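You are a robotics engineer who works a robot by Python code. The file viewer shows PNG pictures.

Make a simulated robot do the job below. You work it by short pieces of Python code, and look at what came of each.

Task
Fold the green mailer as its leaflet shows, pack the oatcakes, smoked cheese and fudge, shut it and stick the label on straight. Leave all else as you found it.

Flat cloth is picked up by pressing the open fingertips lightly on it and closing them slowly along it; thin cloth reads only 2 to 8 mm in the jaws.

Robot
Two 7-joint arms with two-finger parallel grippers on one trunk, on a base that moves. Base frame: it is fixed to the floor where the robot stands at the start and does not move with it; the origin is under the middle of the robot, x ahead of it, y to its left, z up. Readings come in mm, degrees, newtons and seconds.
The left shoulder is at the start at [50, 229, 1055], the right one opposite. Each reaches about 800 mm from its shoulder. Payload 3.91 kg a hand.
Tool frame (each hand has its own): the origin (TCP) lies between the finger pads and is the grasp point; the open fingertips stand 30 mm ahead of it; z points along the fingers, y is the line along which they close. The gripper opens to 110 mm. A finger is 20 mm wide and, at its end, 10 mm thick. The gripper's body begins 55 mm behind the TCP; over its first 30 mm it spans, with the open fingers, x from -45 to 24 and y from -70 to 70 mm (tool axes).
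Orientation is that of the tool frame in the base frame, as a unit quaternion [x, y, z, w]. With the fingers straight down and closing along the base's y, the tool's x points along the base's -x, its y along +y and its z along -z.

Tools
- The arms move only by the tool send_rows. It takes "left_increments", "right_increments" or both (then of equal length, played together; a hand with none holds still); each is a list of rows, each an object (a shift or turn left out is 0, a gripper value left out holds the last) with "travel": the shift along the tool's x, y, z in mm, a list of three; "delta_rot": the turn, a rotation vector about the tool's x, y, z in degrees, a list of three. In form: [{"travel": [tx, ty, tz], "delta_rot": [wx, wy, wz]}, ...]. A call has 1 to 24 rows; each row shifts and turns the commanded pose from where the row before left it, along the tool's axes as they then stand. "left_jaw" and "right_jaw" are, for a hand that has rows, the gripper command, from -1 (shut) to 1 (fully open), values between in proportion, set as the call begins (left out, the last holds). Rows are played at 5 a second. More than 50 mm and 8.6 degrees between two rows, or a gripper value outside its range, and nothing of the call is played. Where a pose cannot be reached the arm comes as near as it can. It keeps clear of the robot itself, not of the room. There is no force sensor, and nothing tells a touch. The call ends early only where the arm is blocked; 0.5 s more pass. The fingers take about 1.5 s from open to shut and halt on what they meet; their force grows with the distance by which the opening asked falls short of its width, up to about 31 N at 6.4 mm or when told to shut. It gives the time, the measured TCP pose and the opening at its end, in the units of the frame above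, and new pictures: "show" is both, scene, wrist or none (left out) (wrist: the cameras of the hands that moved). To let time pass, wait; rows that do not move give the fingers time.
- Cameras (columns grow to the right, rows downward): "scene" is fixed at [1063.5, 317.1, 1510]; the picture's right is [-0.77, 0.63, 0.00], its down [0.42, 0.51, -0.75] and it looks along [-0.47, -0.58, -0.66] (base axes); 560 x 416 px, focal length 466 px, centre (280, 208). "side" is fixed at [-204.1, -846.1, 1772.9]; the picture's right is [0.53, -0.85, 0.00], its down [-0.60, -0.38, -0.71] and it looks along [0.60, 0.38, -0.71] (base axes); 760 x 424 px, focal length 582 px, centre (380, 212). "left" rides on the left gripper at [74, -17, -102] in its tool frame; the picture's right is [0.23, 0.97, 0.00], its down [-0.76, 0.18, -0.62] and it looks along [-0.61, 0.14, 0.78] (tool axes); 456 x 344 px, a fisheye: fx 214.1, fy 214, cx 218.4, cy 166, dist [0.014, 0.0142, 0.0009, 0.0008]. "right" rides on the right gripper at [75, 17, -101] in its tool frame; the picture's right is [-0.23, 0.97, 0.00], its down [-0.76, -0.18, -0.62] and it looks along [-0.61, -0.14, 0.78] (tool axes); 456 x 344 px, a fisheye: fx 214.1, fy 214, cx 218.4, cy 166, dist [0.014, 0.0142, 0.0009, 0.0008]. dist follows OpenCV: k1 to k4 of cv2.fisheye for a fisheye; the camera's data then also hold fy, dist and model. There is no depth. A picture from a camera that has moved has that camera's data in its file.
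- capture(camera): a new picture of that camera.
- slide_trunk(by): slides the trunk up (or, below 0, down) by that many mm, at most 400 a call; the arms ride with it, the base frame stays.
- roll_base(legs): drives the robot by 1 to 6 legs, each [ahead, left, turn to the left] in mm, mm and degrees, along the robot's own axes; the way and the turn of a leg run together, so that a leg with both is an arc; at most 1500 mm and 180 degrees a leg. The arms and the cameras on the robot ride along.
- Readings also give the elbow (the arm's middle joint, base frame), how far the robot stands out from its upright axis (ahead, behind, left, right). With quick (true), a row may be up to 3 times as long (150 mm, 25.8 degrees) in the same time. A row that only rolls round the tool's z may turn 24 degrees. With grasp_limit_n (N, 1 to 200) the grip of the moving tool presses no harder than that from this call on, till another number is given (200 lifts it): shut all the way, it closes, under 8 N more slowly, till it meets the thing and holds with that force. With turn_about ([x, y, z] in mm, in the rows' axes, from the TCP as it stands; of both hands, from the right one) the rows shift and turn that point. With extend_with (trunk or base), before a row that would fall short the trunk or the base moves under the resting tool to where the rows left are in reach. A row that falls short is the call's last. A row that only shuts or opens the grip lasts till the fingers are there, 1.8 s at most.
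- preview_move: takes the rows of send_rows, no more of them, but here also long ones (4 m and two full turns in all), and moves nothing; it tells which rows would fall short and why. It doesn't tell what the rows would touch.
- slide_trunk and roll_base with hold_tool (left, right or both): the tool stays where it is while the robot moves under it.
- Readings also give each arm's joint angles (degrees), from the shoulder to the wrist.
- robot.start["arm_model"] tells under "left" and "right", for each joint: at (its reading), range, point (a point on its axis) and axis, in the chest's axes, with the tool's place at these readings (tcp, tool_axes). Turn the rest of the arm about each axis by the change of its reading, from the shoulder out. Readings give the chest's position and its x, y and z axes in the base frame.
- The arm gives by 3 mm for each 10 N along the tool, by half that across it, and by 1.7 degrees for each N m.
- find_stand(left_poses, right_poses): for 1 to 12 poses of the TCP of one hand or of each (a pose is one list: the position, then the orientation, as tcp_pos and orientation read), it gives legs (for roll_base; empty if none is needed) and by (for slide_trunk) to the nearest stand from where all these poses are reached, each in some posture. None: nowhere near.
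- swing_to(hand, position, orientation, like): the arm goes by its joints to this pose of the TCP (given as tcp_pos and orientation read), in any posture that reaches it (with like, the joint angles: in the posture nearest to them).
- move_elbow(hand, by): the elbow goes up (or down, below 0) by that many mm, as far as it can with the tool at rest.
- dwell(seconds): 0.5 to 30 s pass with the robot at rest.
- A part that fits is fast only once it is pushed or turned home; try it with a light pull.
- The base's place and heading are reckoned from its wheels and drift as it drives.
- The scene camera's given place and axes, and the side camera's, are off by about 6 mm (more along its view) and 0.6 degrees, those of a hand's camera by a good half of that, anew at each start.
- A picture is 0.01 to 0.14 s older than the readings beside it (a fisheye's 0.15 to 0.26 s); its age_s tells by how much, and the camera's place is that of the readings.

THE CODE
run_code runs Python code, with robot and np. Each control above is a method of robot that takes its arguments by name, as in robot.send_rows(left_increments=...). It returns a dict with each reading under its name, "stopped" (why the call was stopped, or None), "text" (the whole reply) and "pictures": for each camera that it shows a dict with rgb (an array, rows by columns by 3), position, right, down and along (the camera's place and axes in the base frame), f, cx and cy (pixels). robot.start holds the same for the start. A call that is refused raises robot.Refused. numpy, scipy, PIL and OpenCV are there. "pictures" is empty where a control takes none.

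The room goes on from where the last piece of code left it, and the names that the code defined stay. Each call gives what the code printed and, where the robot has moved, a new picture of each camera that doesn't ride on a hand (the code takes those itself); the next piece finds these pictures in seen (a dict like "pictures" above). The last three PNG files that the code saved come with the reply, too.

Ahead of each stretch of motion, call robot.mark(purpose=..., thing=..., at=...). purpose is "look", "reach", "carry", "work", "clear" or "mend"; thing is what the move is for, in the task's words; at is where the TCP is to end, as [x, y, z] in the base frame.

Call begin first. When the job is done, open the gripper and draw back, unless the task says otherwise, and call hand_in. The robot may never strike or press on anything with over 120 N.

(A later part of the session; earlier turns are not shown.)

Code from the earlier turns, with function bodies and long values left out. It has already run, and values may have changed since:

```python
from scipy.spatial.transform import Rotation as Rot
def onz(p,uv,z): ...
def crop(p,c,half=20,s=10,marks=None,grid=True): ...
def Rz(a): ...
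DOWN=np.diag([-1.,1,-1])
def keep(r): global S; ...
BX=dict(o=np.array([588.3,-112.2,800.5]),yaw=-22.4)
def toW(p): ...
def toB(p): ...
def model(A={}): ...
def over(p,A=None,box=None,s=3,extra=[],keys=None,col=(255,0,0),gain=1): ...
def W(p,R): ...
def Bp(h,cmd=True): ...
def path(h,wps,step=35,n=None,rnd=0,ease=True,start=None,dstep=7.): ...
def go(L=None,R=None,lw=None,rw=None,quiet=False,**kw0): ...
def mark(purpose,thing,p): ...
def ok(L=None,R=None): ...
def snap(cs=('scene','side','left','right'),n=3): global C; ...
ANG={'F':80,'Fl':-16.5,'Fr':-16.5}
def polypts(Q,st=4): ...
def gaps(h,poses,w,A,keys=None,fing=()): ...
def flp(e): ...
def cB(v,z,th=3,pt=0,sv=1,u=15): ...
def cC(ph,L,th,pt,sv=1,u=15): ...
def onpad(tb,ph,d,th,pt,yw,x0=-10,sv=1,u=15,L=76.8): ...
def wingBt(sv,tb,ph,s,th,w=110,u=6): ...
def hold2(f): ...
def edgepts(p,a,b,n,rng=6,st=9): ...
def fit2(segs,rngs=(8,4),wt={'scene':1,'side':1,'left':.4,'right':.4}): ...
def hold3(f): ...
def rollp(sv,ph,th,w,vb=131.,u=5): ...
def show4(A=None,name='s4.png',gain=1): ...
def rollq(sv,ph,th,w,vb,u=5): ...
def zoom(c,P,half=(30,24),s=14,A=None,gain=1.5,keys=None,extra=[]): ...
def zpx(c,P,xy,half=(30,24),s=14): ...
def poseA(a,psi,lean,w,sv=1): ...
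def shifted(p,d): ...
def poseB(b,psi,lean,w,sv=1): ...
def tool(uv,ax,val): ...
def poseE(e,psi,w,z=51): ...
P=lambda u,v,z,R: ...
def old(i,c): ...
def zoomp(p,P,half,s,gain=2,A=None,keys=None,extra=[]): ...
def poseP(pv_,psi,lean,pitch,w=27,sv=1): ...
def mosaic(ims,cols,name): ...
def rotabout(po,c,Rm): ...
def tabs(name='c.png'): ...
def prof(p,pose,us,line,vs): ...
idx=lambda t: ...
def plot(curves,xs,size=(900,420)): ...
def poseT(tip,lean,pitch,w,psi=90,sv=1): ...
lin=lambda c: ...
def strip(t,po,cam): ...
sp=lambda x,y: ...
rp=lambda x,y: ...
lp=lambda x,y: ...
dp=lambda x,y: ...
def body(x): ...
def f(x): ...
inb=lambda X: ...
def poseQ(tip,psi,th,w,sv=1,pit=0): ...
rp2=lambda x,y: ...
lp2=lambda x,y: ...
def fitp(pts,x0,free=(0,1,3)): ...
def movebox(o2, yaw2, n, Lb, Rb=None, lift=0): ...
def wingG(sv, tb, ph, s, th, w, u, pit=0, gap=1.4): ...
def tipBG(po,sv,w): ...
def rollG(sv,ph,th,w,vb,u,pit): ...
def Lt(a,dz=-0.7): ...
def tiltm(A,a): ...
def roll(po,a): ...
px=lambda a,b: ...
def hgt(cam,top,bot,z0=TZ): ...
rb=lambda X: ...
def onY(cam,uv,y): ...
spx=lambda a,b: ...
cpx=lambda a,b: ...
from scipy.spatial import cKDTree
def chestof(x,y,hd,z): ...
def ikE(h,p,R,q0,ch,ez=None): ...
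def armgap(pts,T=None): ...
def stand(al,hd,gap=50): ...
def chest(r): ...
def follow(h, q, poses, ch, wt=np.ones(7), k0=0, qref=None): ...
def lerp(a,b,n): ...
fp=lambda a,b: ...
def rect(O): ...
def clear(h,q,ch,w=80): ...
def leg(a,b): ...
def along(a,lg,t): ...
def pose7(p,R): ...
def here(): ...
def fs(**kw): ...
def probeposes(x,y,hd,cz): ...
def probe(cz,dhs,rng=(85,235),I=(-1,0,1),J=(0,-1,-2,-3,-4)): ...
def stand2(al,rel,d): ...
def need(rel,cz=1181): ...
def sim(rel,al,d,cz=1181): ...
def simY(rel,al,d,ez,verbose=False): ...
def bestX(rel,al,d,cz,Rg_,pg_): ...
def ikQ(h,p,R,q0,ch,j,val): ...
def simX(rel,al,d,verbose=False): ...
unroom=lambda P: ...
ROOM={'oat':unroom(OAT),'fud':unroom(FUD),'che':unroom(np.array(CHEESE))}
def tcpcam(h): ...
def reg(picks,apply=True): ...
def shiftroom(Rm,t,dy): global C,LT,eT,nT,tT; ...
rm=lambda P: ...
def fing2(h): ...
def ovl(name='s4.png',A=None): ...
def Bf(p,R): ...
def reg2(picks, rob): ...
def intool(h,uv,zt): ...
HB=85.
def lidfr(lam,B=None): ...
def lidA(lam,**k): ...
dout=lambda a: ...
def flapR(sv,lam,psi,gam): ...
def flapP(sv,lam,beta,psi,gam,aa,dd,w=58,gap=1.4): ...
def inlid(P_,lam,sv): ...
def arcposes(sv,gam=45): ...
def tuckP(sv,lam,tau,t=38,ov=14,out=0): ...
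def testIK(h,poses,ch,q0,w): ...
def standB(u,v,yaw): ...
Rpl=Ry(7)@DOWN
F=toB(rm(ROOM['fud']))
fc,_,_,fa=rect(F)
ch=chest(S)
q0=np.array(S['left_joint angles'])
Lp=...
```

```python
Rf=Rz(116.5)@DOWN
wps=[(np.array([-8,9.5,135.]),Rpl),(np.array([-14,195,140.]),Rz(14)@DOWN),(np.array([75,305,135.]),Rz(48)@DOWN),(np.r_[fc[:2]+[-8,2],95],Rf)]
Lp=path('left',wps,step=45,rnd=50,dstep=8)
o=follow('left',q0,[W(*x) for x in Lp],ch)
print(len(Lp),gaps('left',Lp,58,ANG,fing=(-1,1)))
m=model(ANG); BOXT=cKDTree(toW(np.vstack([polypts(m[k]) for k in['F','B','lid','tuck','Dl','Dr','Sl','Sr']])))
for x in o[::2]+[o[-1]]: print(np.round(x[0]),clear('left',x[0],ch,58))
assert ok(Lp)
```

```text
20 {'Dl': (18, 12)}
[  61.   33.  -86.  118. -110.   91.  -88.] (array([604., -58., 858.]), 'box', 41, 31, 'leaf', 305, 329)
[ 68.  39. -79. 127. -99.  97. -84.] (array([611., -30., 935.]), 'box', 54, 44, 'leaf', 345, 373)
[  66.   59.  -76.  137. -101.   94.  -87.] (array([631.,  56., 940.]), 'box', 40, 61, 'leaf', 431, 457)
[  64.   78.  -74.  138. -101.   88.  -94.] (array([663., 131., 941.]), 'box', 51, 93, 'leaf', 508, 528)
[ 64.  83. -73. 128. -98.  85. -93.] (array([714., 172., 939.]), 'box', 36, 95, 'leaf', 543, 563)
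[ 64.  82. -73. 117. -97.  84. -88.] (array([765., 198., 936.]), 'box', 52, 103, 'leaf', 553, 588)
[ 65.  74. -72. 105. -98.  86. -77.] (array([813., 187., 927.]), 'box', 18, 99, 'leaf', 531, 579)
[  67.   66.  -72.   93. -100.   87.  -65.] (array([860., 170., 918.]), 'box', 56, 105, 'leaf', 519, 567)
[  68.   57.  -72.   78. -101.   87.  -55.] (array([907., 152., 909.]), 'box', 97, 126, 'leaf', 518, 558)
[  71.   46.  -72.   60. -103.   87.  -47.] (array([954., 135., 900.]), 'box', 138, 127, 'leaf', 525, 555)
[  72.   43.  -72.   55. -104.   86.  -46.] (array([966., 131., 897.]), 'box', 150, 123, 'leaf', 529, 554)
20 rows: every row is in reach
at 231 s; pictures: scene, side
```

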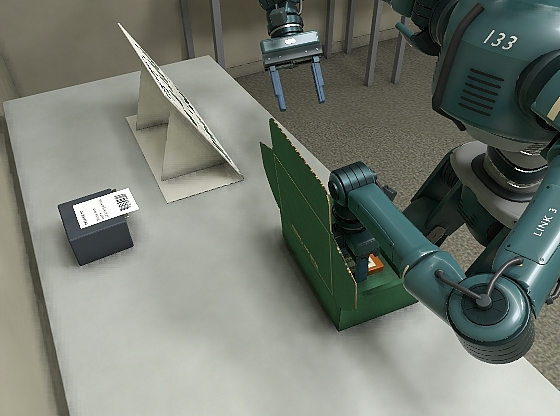

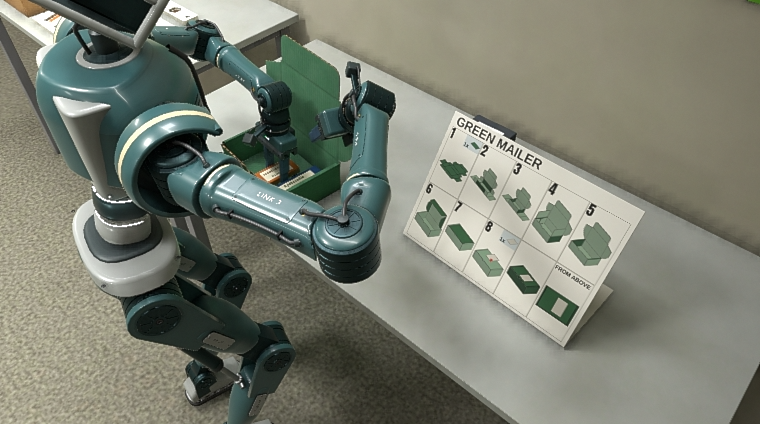

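```python
wps=[(np.array([-8,9.5,135.]),Rpl),(np.array([-14,195,138.]),Rz(14)@DOWN),(np.array([80,315,115.]),Rz(48)@DOWN),(np.r_[fc[:2]+[-4,1],90],Rf)]
Lp=path('left',wps,step=45,rnd=50,dstep=8)
print(len(Lp),gaps('left',Lp,58,ANG,fing=(-1,1)))
assert ok(Lp)
mark('clear','smoked cheese',(-8,9.5,135))
go([Bp('left')],lw=58,quiet=True)
print(S['left_gripper_width'])
go(Lp[:4],quiet=True) if False else None
mark('reach','fudge',np.r_[fc[:2],30])
go(Lp)
snap(); ovl('s4.png',ANG)
```

```text
20 {'Dl': (22, 12)}
20 rows: every row is in reach
58.5
left at [296.1 285.2  89.2] err [ 0.1  0.9 -0.8] rot [0.2 0.1 0. ] w 58.5 q [  72.   42.  -73.   53. -104.   85.  -47.]
right at [   6.  -224.8  270.3] err [1.  0.2 0.3] rot [-0.2  0.1  0.1] w 65.0 q [ 96.  69. -90. 124. -56.  60. -36.]
t 236.3 stopped None chest [281.8, -11.9, 1180.6]
at 236 s; pictures: scene, side, s4.png
```

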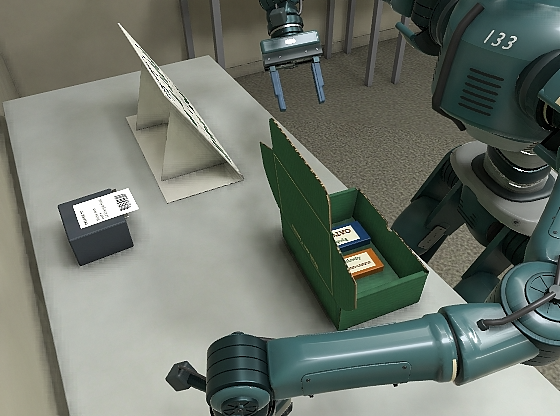

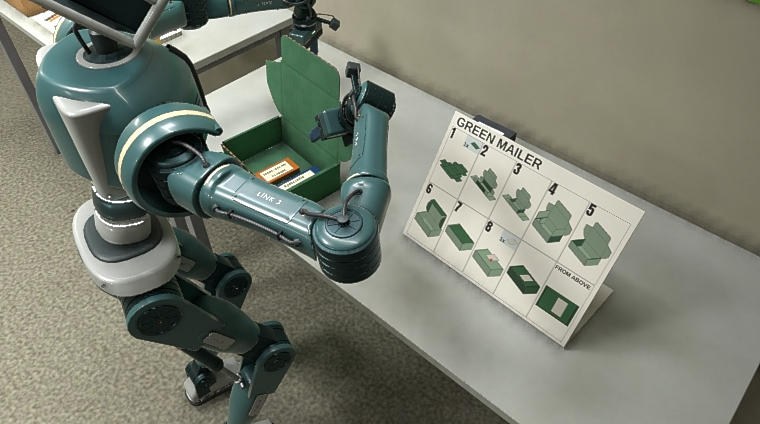

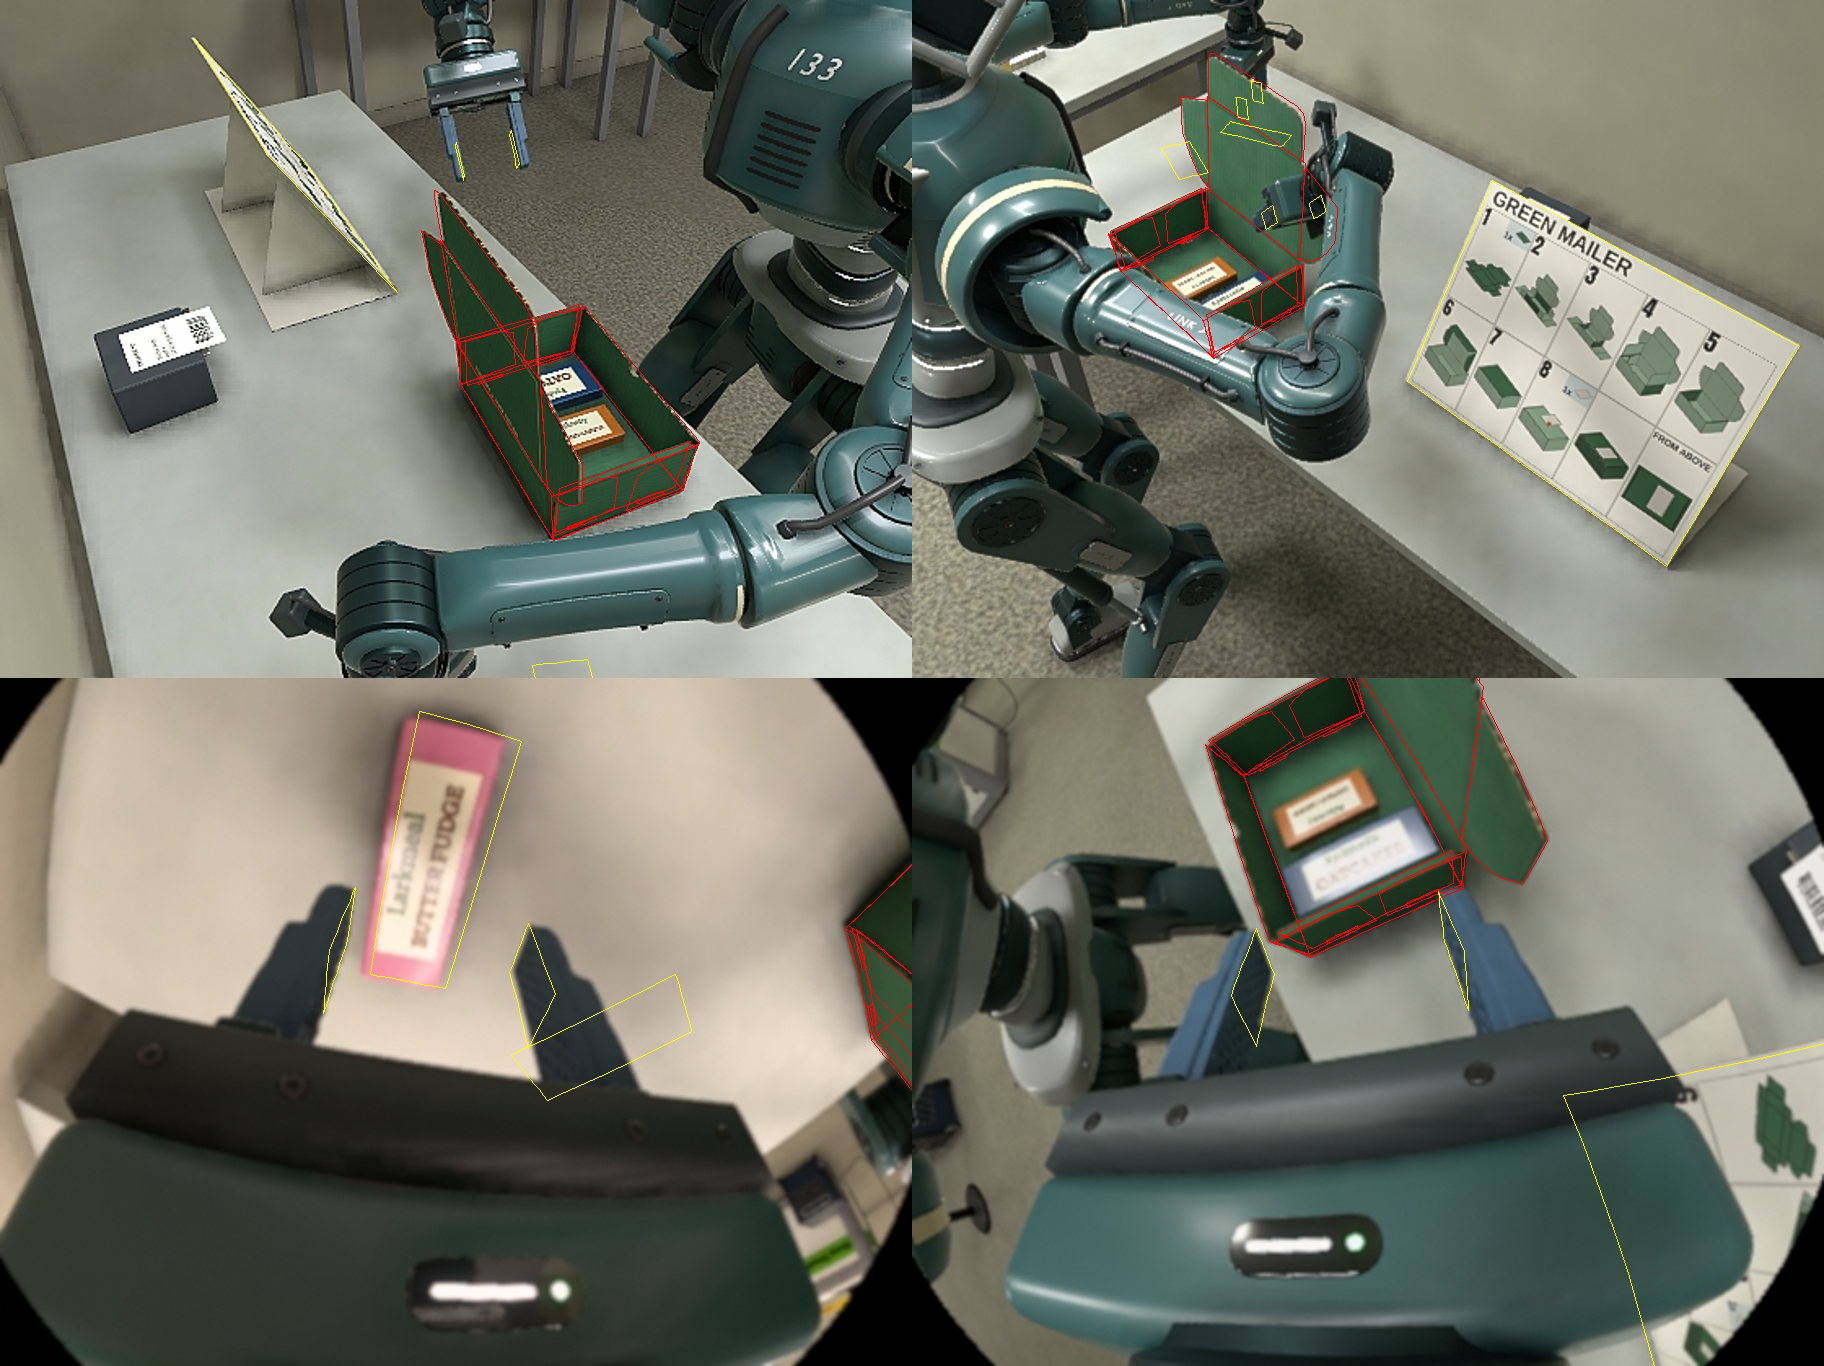

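```python
mosaic([crop(C['left'],(220,85),(70,80),8)],1,'a.png')
uvs=[(203.5,19.5),(252.5,31.5),(221,155),(181,148.5)]
F2=np.array([toB(onz(C['left'],uv,BX['o'][2]+7.7)) for uv in uvs]); print(F2,rect(F2))
```

```text
[[348.9 240.8   7.7]
 [313.8 223.7   7.7]
 [256.  331.6   7.7]
 [292.6 351.    7.7]] (array([302.8, 286.8,   7.7]), np.float64(123.1), np.float64(40.2), np.float64(117.6))
at 236 s; pictures: a.png
```

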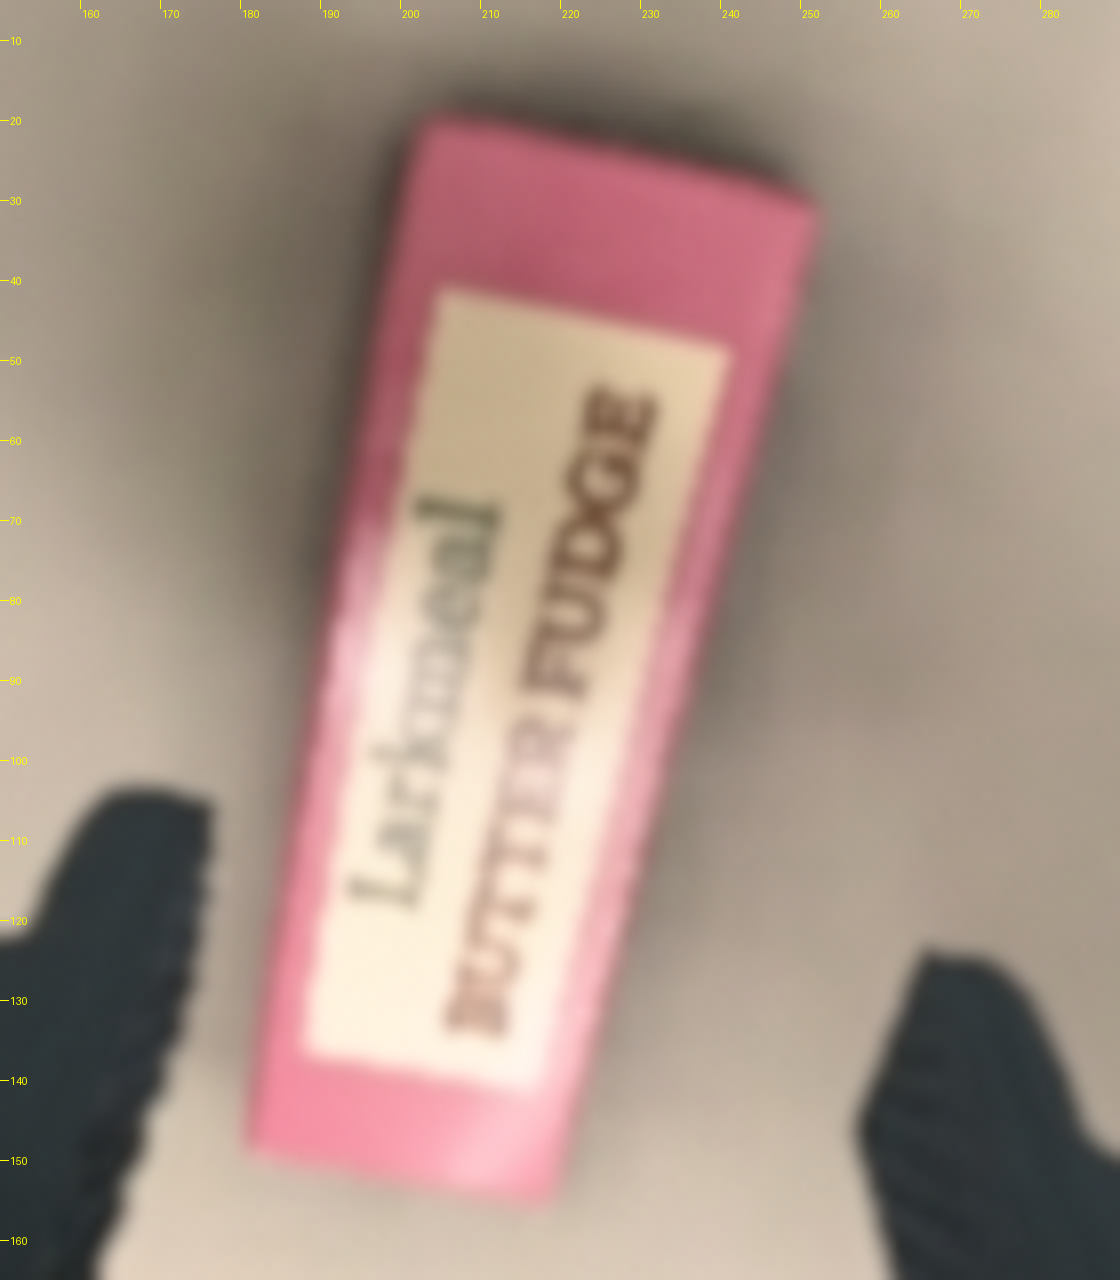

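```python
Rf=Rz(117.6)@DOWN; fc=np.array([302.6,286.3])
Lp=path('left',[(np.r_[fc,62],Rf),(np.r_[fc,30.8],Rf)],step=25,rnd=10)
assert ok(Lp)
mark('reach','fudge',np.r_[fc,30.8])
go(Lp)
go([Bp('left')],lw=0)
snap(('left',)); mosaic([over(C['left'],None,None,2.5,extra=fing2('left'))],1,'a.png')
```

```text
4 rows: every row is in reach
left at [301.7 288.3  28.9] err [-0.9  2.  -1.9] rot [ 0.   0.1 -0.2] w 58.5 q [  68.   37.  -74.   41. -104.   78.  -51.]
right at [   6.  -224.7  270.3] err [1.  0.3 0.3] rot [-0.2  0.1  0.1] w 65.0 q [ 96.  69. -90. 124. -56.  60. -36.]
t 237.6 stopped None chest [281.7, -11.9, 1180.6]
left at [301.7 288.4  28.7] err [-0.9  2.1 -2.1] rot [ 0.1 -0.  -0.2] w 39.3 q [  68.   37.  -74.   42. -104.   78.  -51.]
right at [   6.  -224.7  270.2] err [1.  0.3 0.2] rot [-0.2  0.1  0.1] w 65.0 q [ 96.  69. -90. 124. -56.  60. -36.]
t 238.7 stopped None chest [281.7, -11.9, 1180.6]
at 239 s; pictures: scene, side, a.png
```

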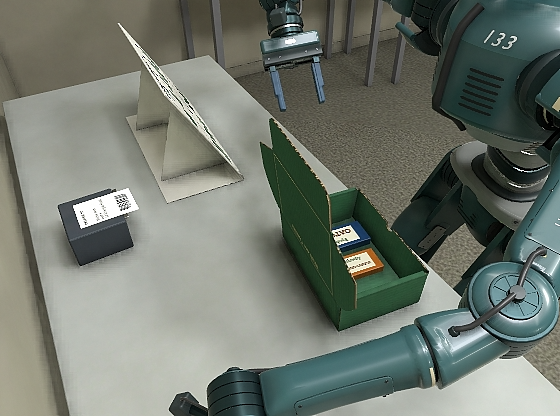

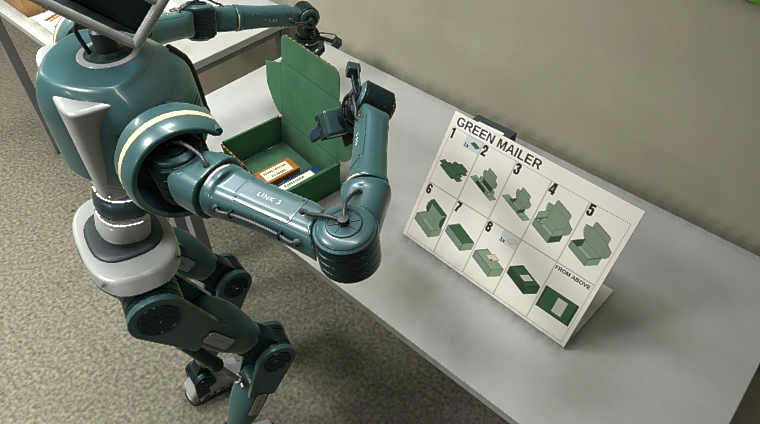

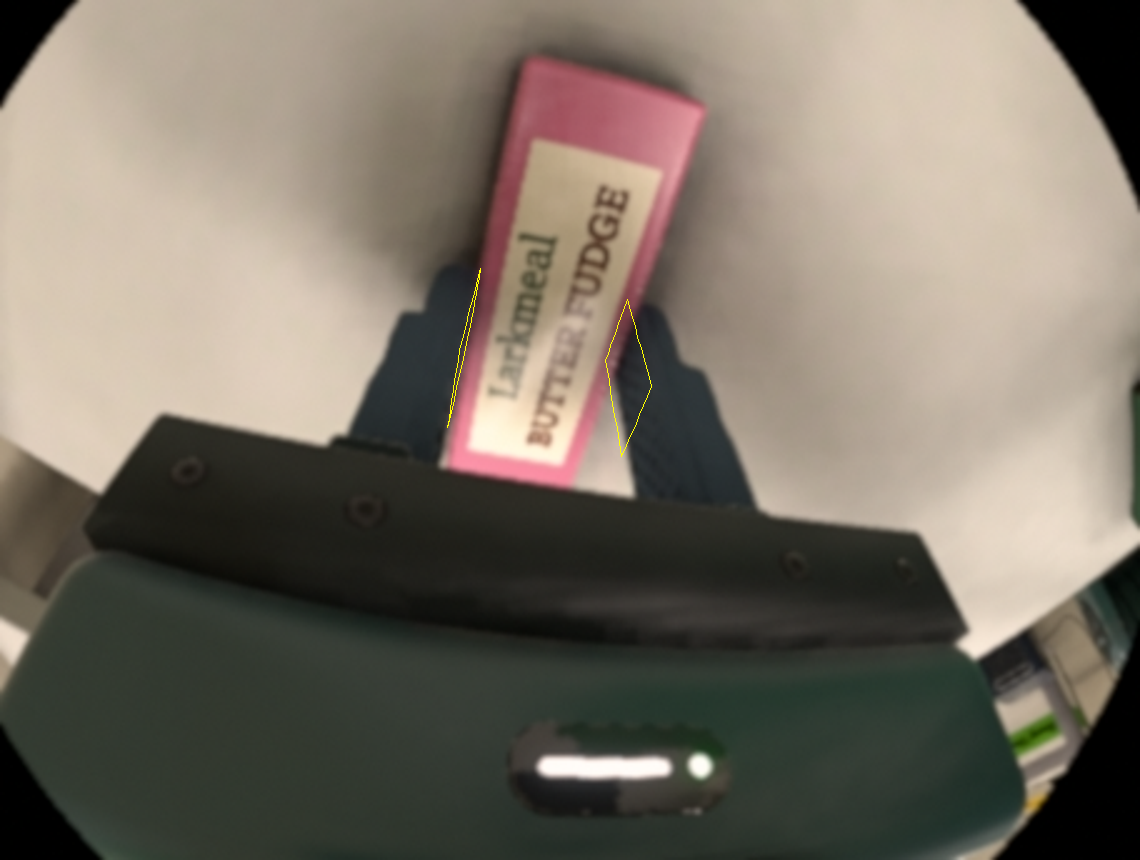

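```python
q0=np.array(S['left_joint angles']); ch=chest(S)
tgt=np.array([0,72.5,32.3])
wps=[(np.r_[fc+[-6,2],80],Rf),(np.array([80,325,120.]),Rz(50)@DOWN),(np.array([-14,195,142.]),Rz(10)@DOWN),(np.array([-3,72.5,138.]),DOWN),(np.array([0,72.5,90.]),DOWN),(tgt,DOWN)]
Lp=path('left',wps,step=42,rnd=32,dstep=8)
print(len(Lp)); print(np.array([p for p,R in Lp]))
print(gaps('left',Lp,40,ANG,fing=(-1,1)))
Q=np.array([[x,y,z] for x in np.linspace(-64,64,17) for y in(-20,0,20) for z in(20,32)])
for k in['F','B','lid','Dl','Sl','Il']:
    T=cKDTree(polypts(m[k])); print(k,[round(T.query(Q@R.T+p)[0].min()) for p,R in Lp])
o=follow('left',q0,[W(*x) for x in Lp],ch)
for x in o[::3]+[o[-1]]: print(np.round(x[0]),clear('left',x[0],ch,40))
print(ok(Lp))
```

```text
21
[[300.1 287.1  51.2]
 [284.7 290.3  80.4]
 [260.6 294.4  86.7]
 [235.4 298.7  91.3]
 [210.3 302.9  95.9]
 [185.2 307.2 100.6]
 [160.1 311.4 105.2]
 [135.  315.7 109.8]
 [109.9 319.9 114.5]
 [ 85.6 320.5 119.1]
 [ 65.1 304.3 123.5]
 [ 46.6 278.9 127.8]
 [ 28.2 253.4 132.1]
 [  9.8 227.9 136.4]
 [ -6.7 201.3 140.3]
 [-11.1 163.2 141. ]
 [ -7.5 122.3 139.6]
 [ -3.5  82.8 132.1]
 [ -0.6  72.5  94. ]
 [  0.   72.5  52.9]
 [  0.   72.5  32.3]]
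{'Fl': (16, 20), 'Bl': (13, 20), 'Sl': (12, 20), 'Il': (11, 19)}
F [395, 385, 359, 329, 300, 273, 248, 228, 211, 198, 172, 140, 109, 82, 58, 36, 33, 29, 21, 19, 18]
B [247, 229, 201, 175, 155, 141, 137, 132, 132, 138, 135, 132, 125, 109, 83, 54, 42, 35, 23, 19, 18]
lid [252, 233, 205, 181, 161, 149, 145, 140, 141, 147, 144, 139, 132, 115, 87, 53, 34, 30, 25, 52, 70]
Dl [236, 213, 184, 155, 128, 108, 97, 92, 88, 95, 99, 95, 82, 60, 42, 37, 35, 32, 34, 58, 76]
Sl [248, 232, 204, 178, 157, 142, 136, 131, 129, 132, 120, 101, 83, 66, 52, 32, 29, 32, 34, 34, 34]
Il [256, 239, 212, 186, 165, 150, 143, 139, 137, 139, 127, 108, 89, 73, 57, 35, 29, 27, 27, 27, 27]
[  69.   39.  -73.   46. -104.   81.  -49.] (array([974., 130., 854.]), 'box', 162, 103, 'leaf', 538, 557)
[  68.   56.  -73.   75. -102.   85.  -56.] (array([915., 158., 894.]), 'box', 106, 128, 'leaf', 527, 565)
[ 65.  70. -73.  96. -99.  84. -72.] (array([845., 190., 908.]), 'box', 39, 103, 'leaf', 536, 584)
[ 63.  84. -74. 114. -97.  81. -91.] (array([775., 218., 921.]), 'box', 64, 110, 'leaf', 570, 607)
[ 63.  83. -74. 130. -99.  84. -97.] (array([703., 168., 934.]), 'box', 33, 93, 'leaf', 540, 560)
[  65.   68.  -74.  140. -102.   92.  -95.] (array([641.,  92., 943.]), 'box', 33, 80, 'leaf', 466, 493)
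[  62.   47.  -81.  130. -112.   93.  -91.] (array([628.,   1., 896.]), 'box', 20, 51, 'leaf', 370, 399)
[  56.   46.  -86.  125. -121.   87.  -93.] (array([628.,   1., 835.]), 'box', 12, 43, 'leaf', 362, 386)
21 rows: every row is in reach
True
at 239 s; pictures: scene, side
```

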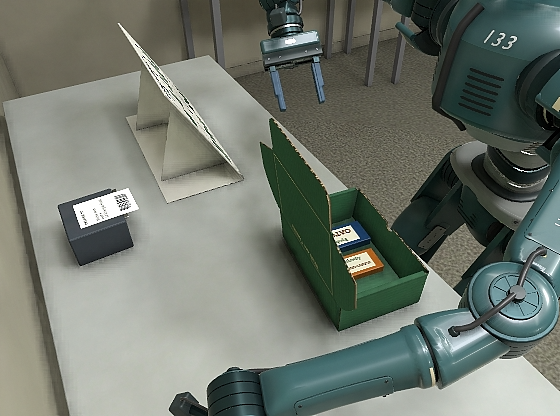

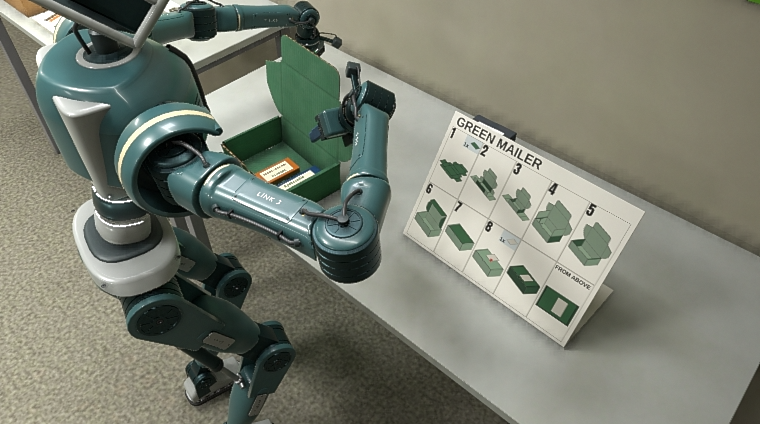

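```python
Lp=path('left',wps[:3]+[(np.array([-2,72.5,132.]),DOWN)],step=42,rnd=32,dstep=8)
assert ok(Lp)
mark('carry','fudge',tgt)
go(Lp)
snap(); show4(ANG)
```

```text
19 rows: every row is in reach
left at [ -4.2  73.  130.3] err [-2.2  0.5 -1.7] rot [ 0.1  0.1 -0. ] w 39.1 q [  67.   46.  -79.  133. -105.   96.  -88.]
right at [   6.  -224.5  270.3] err [1.  0.5 0.3] rot [-0.2  0.1  0.1] w 65.0 q [ 96.  69. -90. 124. -56.  60. -36.]
t 243.1 stopped None chest [281.7, -11.7, 1180.7]
at 243 s; pictures: scene, side, s4.png
```

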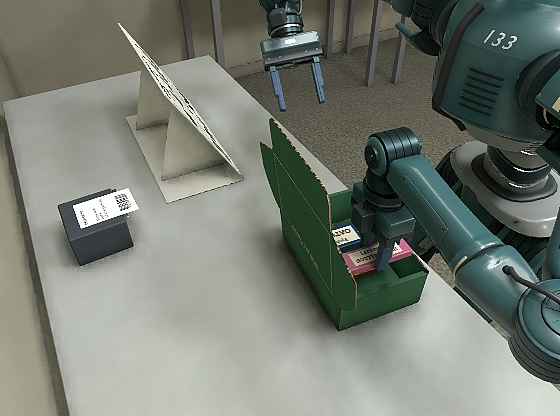

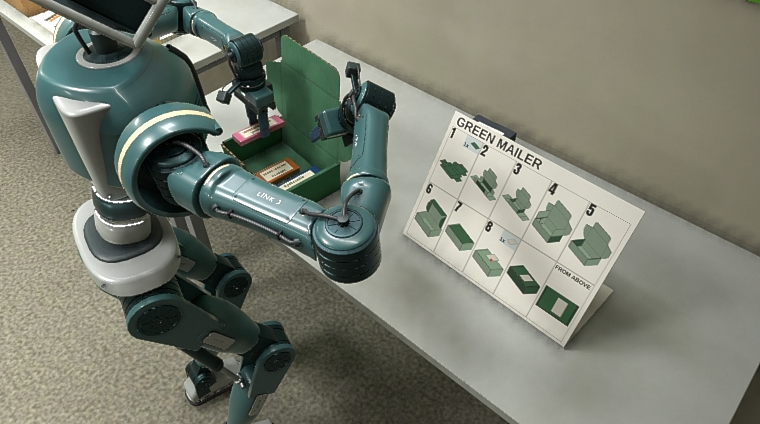

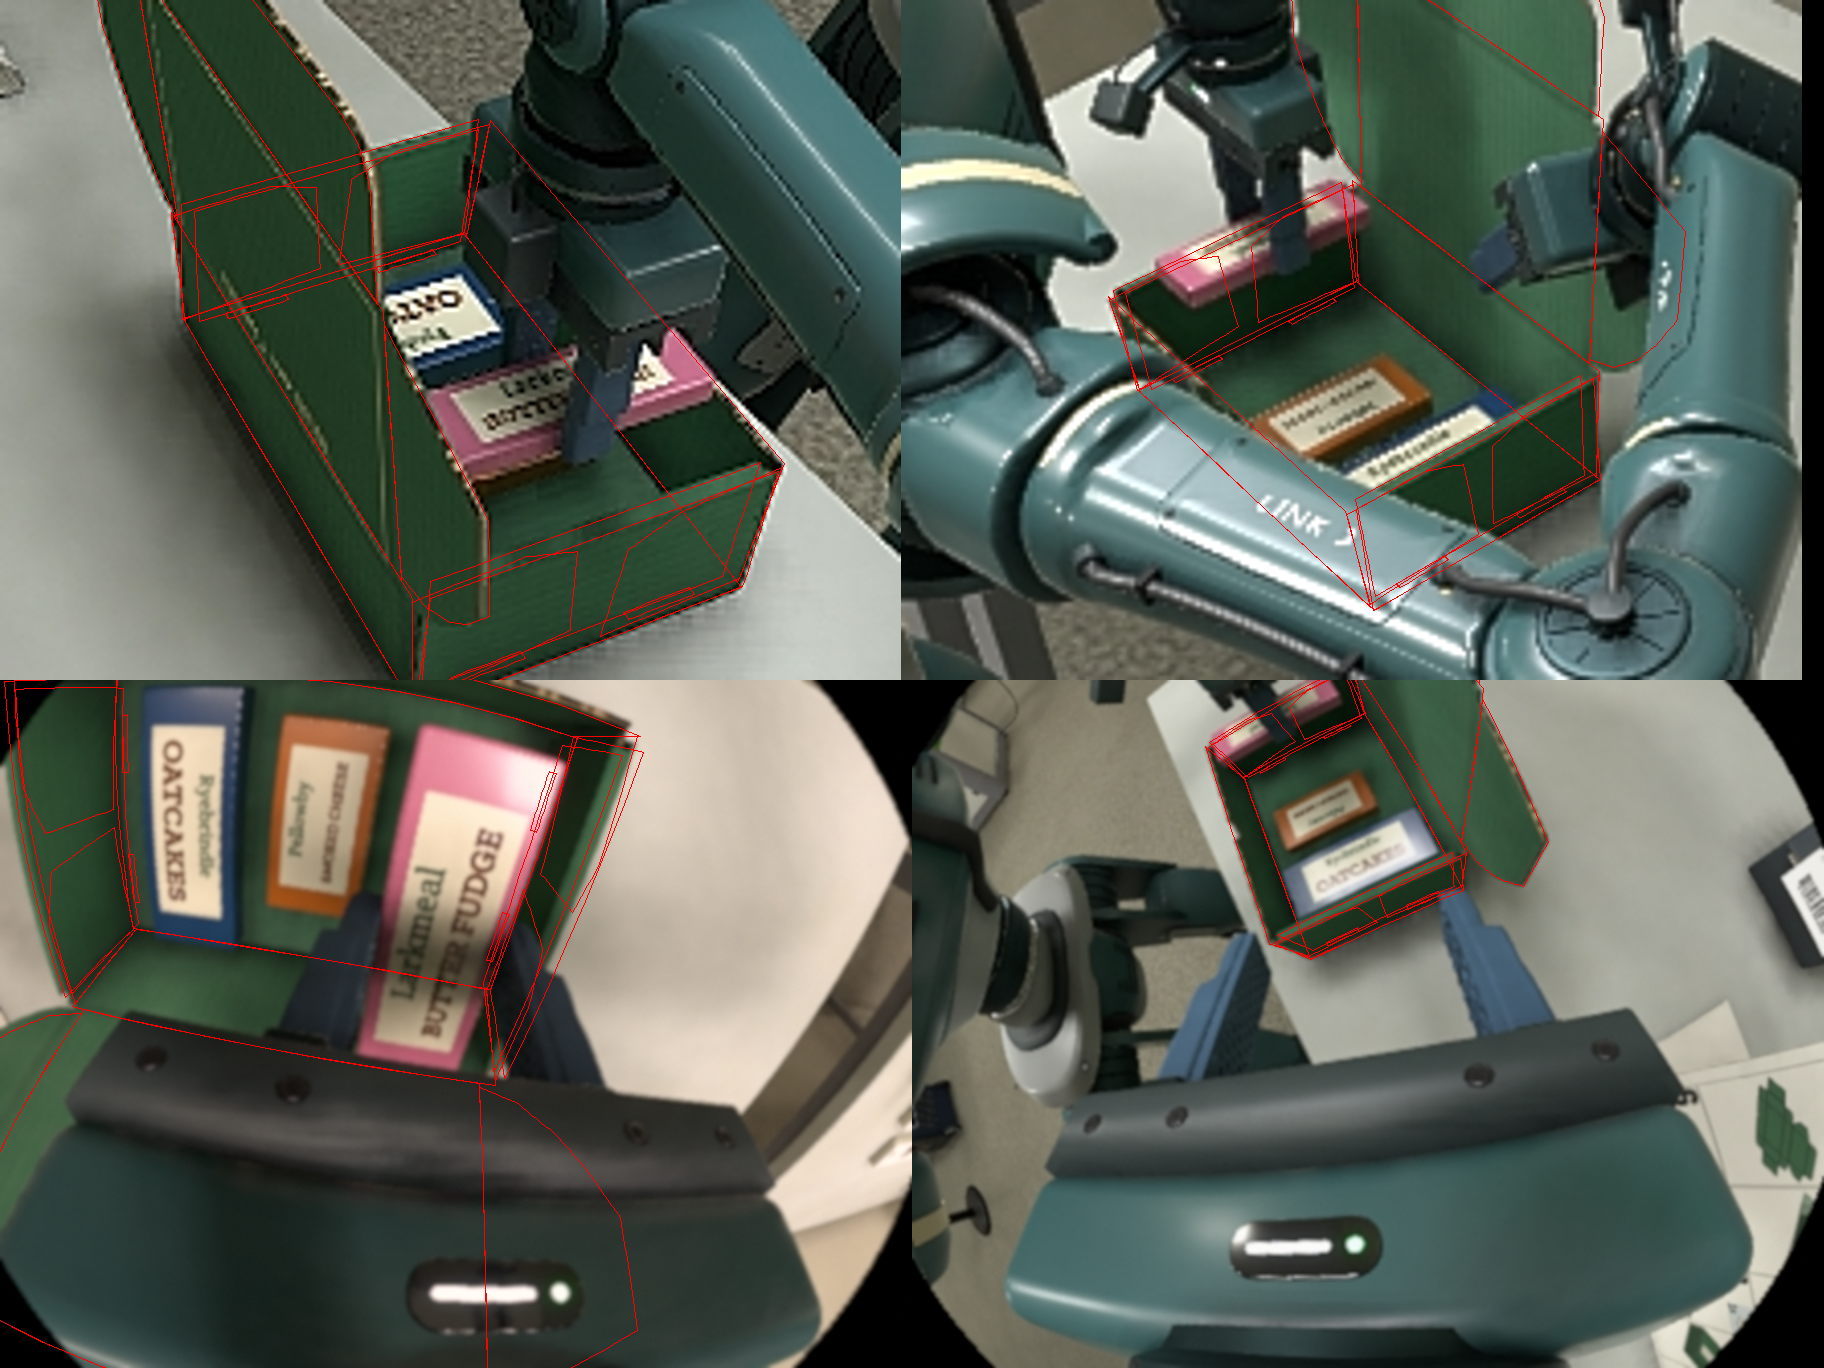

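```python
tgt=np.array([0.5,72.5,32.3])
Lp=path('left',[(np.array([0.5,72.5,100.]),DOWN),(tgt,DOWN)],step=32,rnd=10)
assert ok(Lp)
go(Lp)
mark('clear','fudge',(0,72.5,130))
go([Bp('left')],lw=46)
snap(); show4(ANG)
```

```text
5 rows: every row is in reach
left at [ 0.  74.1 31.3] err [-0.5  1.6 -1. ] rot [ 0.  0. -0.] w 39.1 q [  57.   46.  -87.  125. -121.   86.  -93.]
right at [   5.9 -224.7  270.3] err [0.9 0.3 0.3] rot [-0.2  0.1  0.1] w 65.0 q [ 96.  69. -91. 124. -56.  60. -36.]
t 244.4 stopped None chest [281.6, -11.8, 1180.8]
left at [-0.1 74.3 31.2] err [-0.6  1.8 -1.1] rot [ 0.  0. -0.] w 46.2 q [  57.   46.  -87.  125. -121.   86.  -93.]
right at [   6.  -224.7  270.2] err [1.  0.3 0.2] rot [-0.2  0.3  0.1] w 65.0 q [ 96.  69. -91. 124. -56.  60. -36.]
t 244.9 stopped None chest [281.7, -11.9, 1180.7]
at 245 s; pictures: scene, side, s4.png
```

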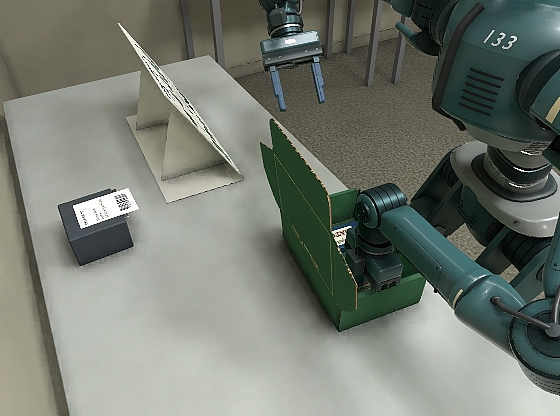

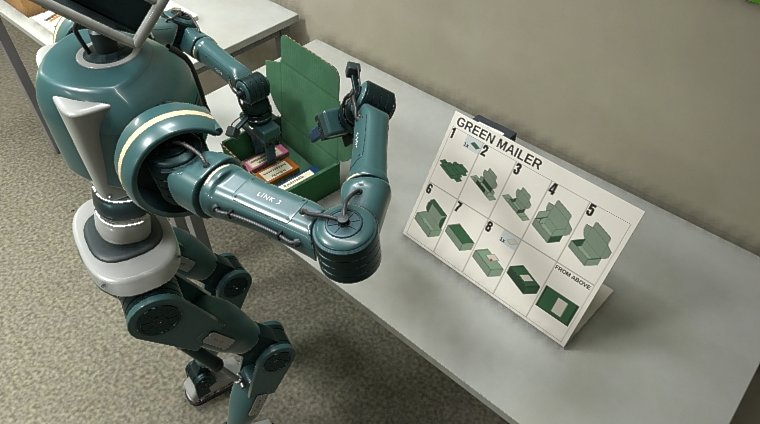

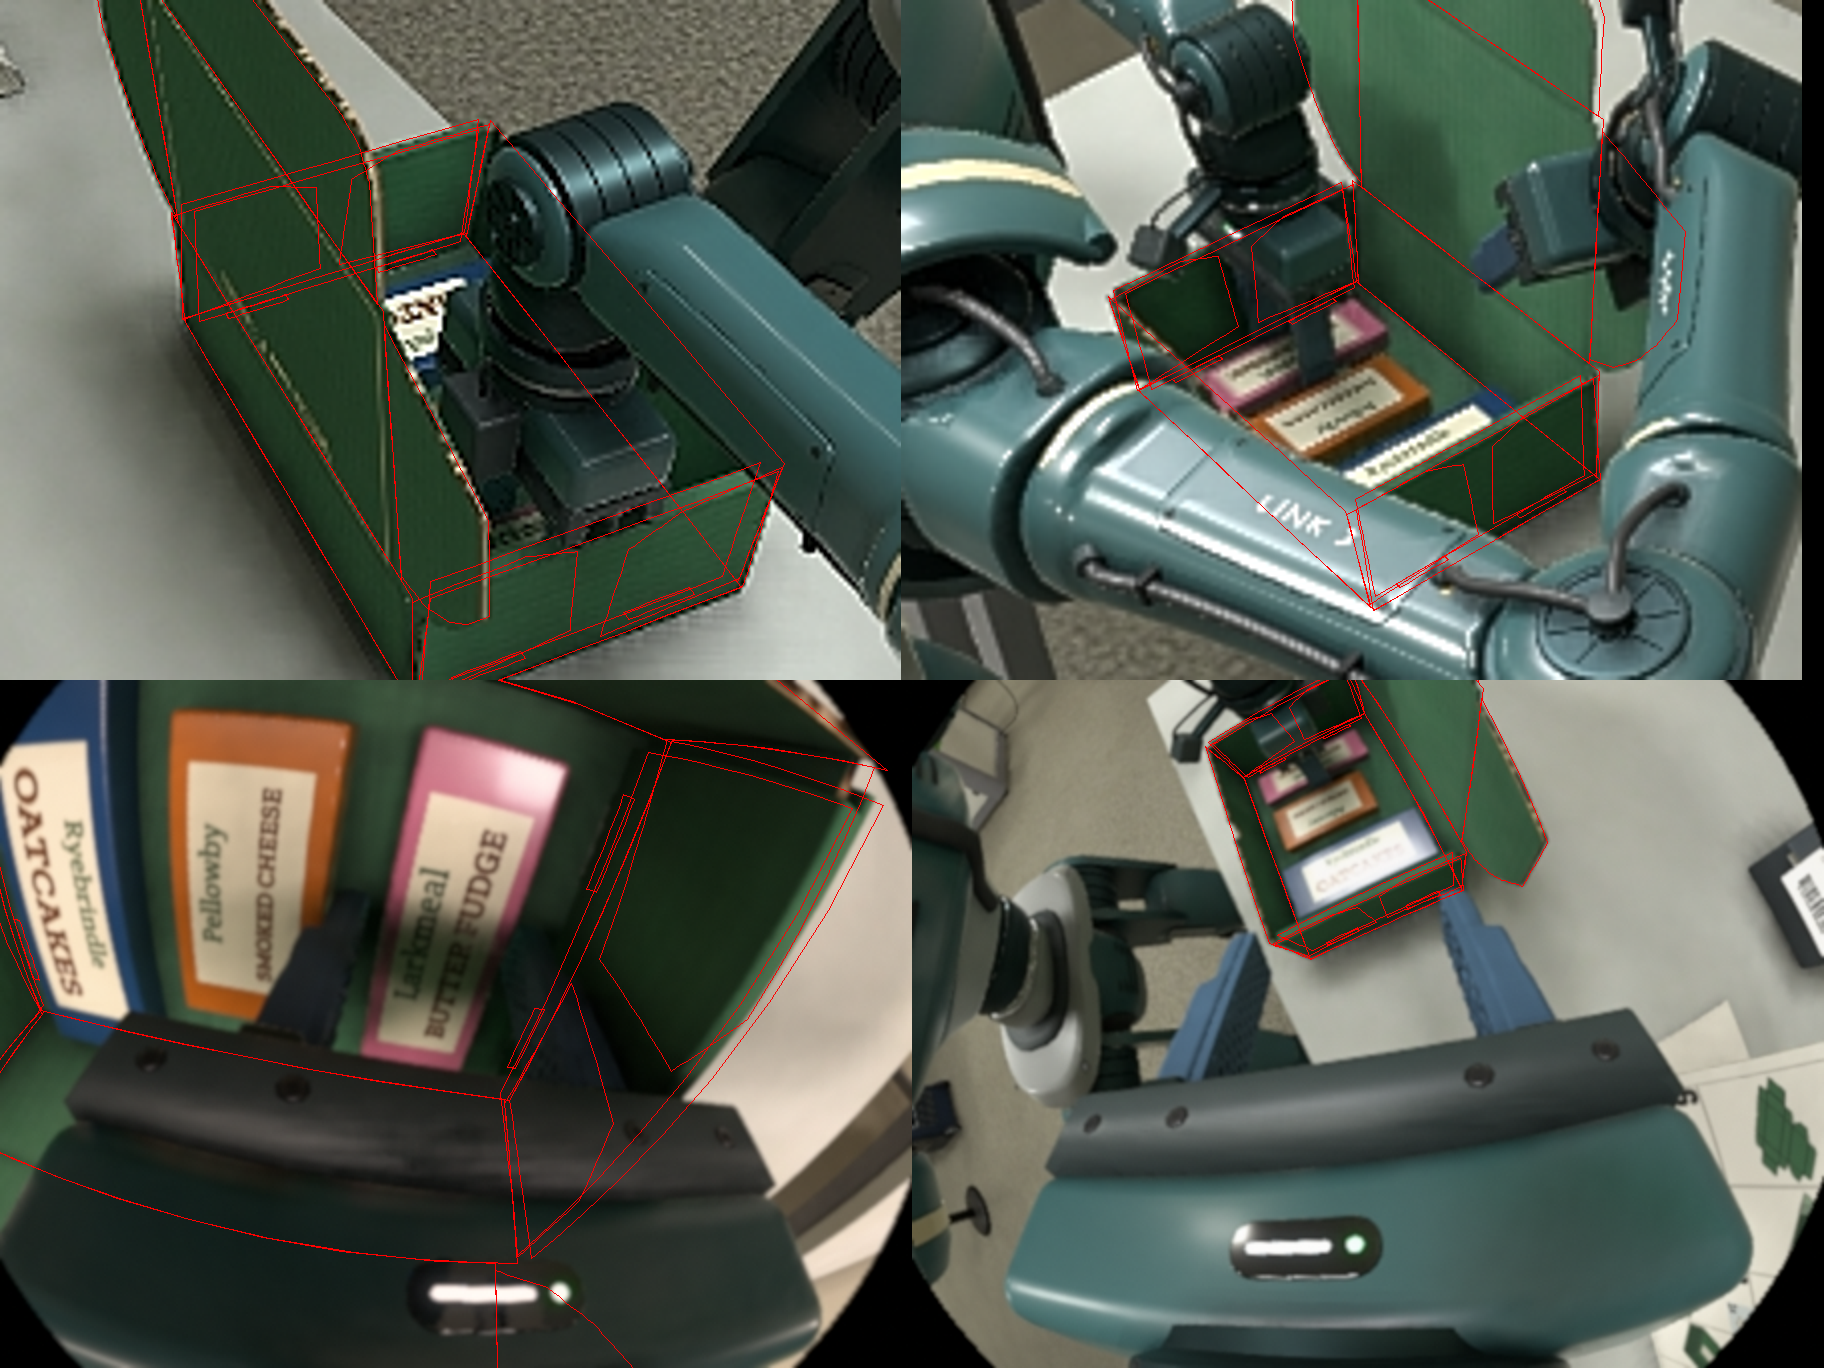

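```python
print(HB, toB(rm([(582,-427,801),(727,-459,1062),(634,-865,1062),(490,-833,801)])))
print(toB(rm([(963,-428,875),(949,-500,875),(848,-445,875)])))
print(S['text'])
```

```text
85.0 [[  93.6 -338.6   -1.3]
 [ 241.8 -328.4  259.7]
 [ 266.9 -744.2  259.7]
 [ 119.7 -754.1   -1.3]]
[[ 459.5 -232.2   72.7]
 [ 466.3 -305.3   72.7]
 [ 353.9 -280.9   72.7]]
time: 244.9
left_tcp_pos: [628.7, 2.9, 833.5]
left_orientation: [0.131, 0.991, 0.0, 0.0]
left_gripper_width: 46.2
left_joint angles: [57.0, 45.9, -87.4, 124.8, -121.0, 85.9, -92.8]
left_elbow: [674.2, 297.0, 1056.1]
right_tcp_pos: [557.0, -287.4, 1072.5]
right_orientation: [0.803, 0.465, 0.284, -0.241]
right_gripper_width: 65.0
right_joint angles: [95.7, 69.4, -90.6, 123.7, -55.6, 59.8, -36.1]
right_elbow: [245.9, -552.8, 1192.3]
left joints allow a turn about the tool's z of: [90.0, -290.0]
trunk travel left (down, up): [-402.0, 101.0]
robot x, y, heading: [281.7, -16.5, -22.8]
stands out: [423.0, 295.0, 497.0, 574.0]
chest position: [281.7, -11.9, 1180.7]
chest axes: [[0.9221, -0.387, 0.0], [0.387, 0.9221, 0.0], [0.0, 0.0, 1.0]]
at 245 s; pictures: none, as the robot has not moved
```

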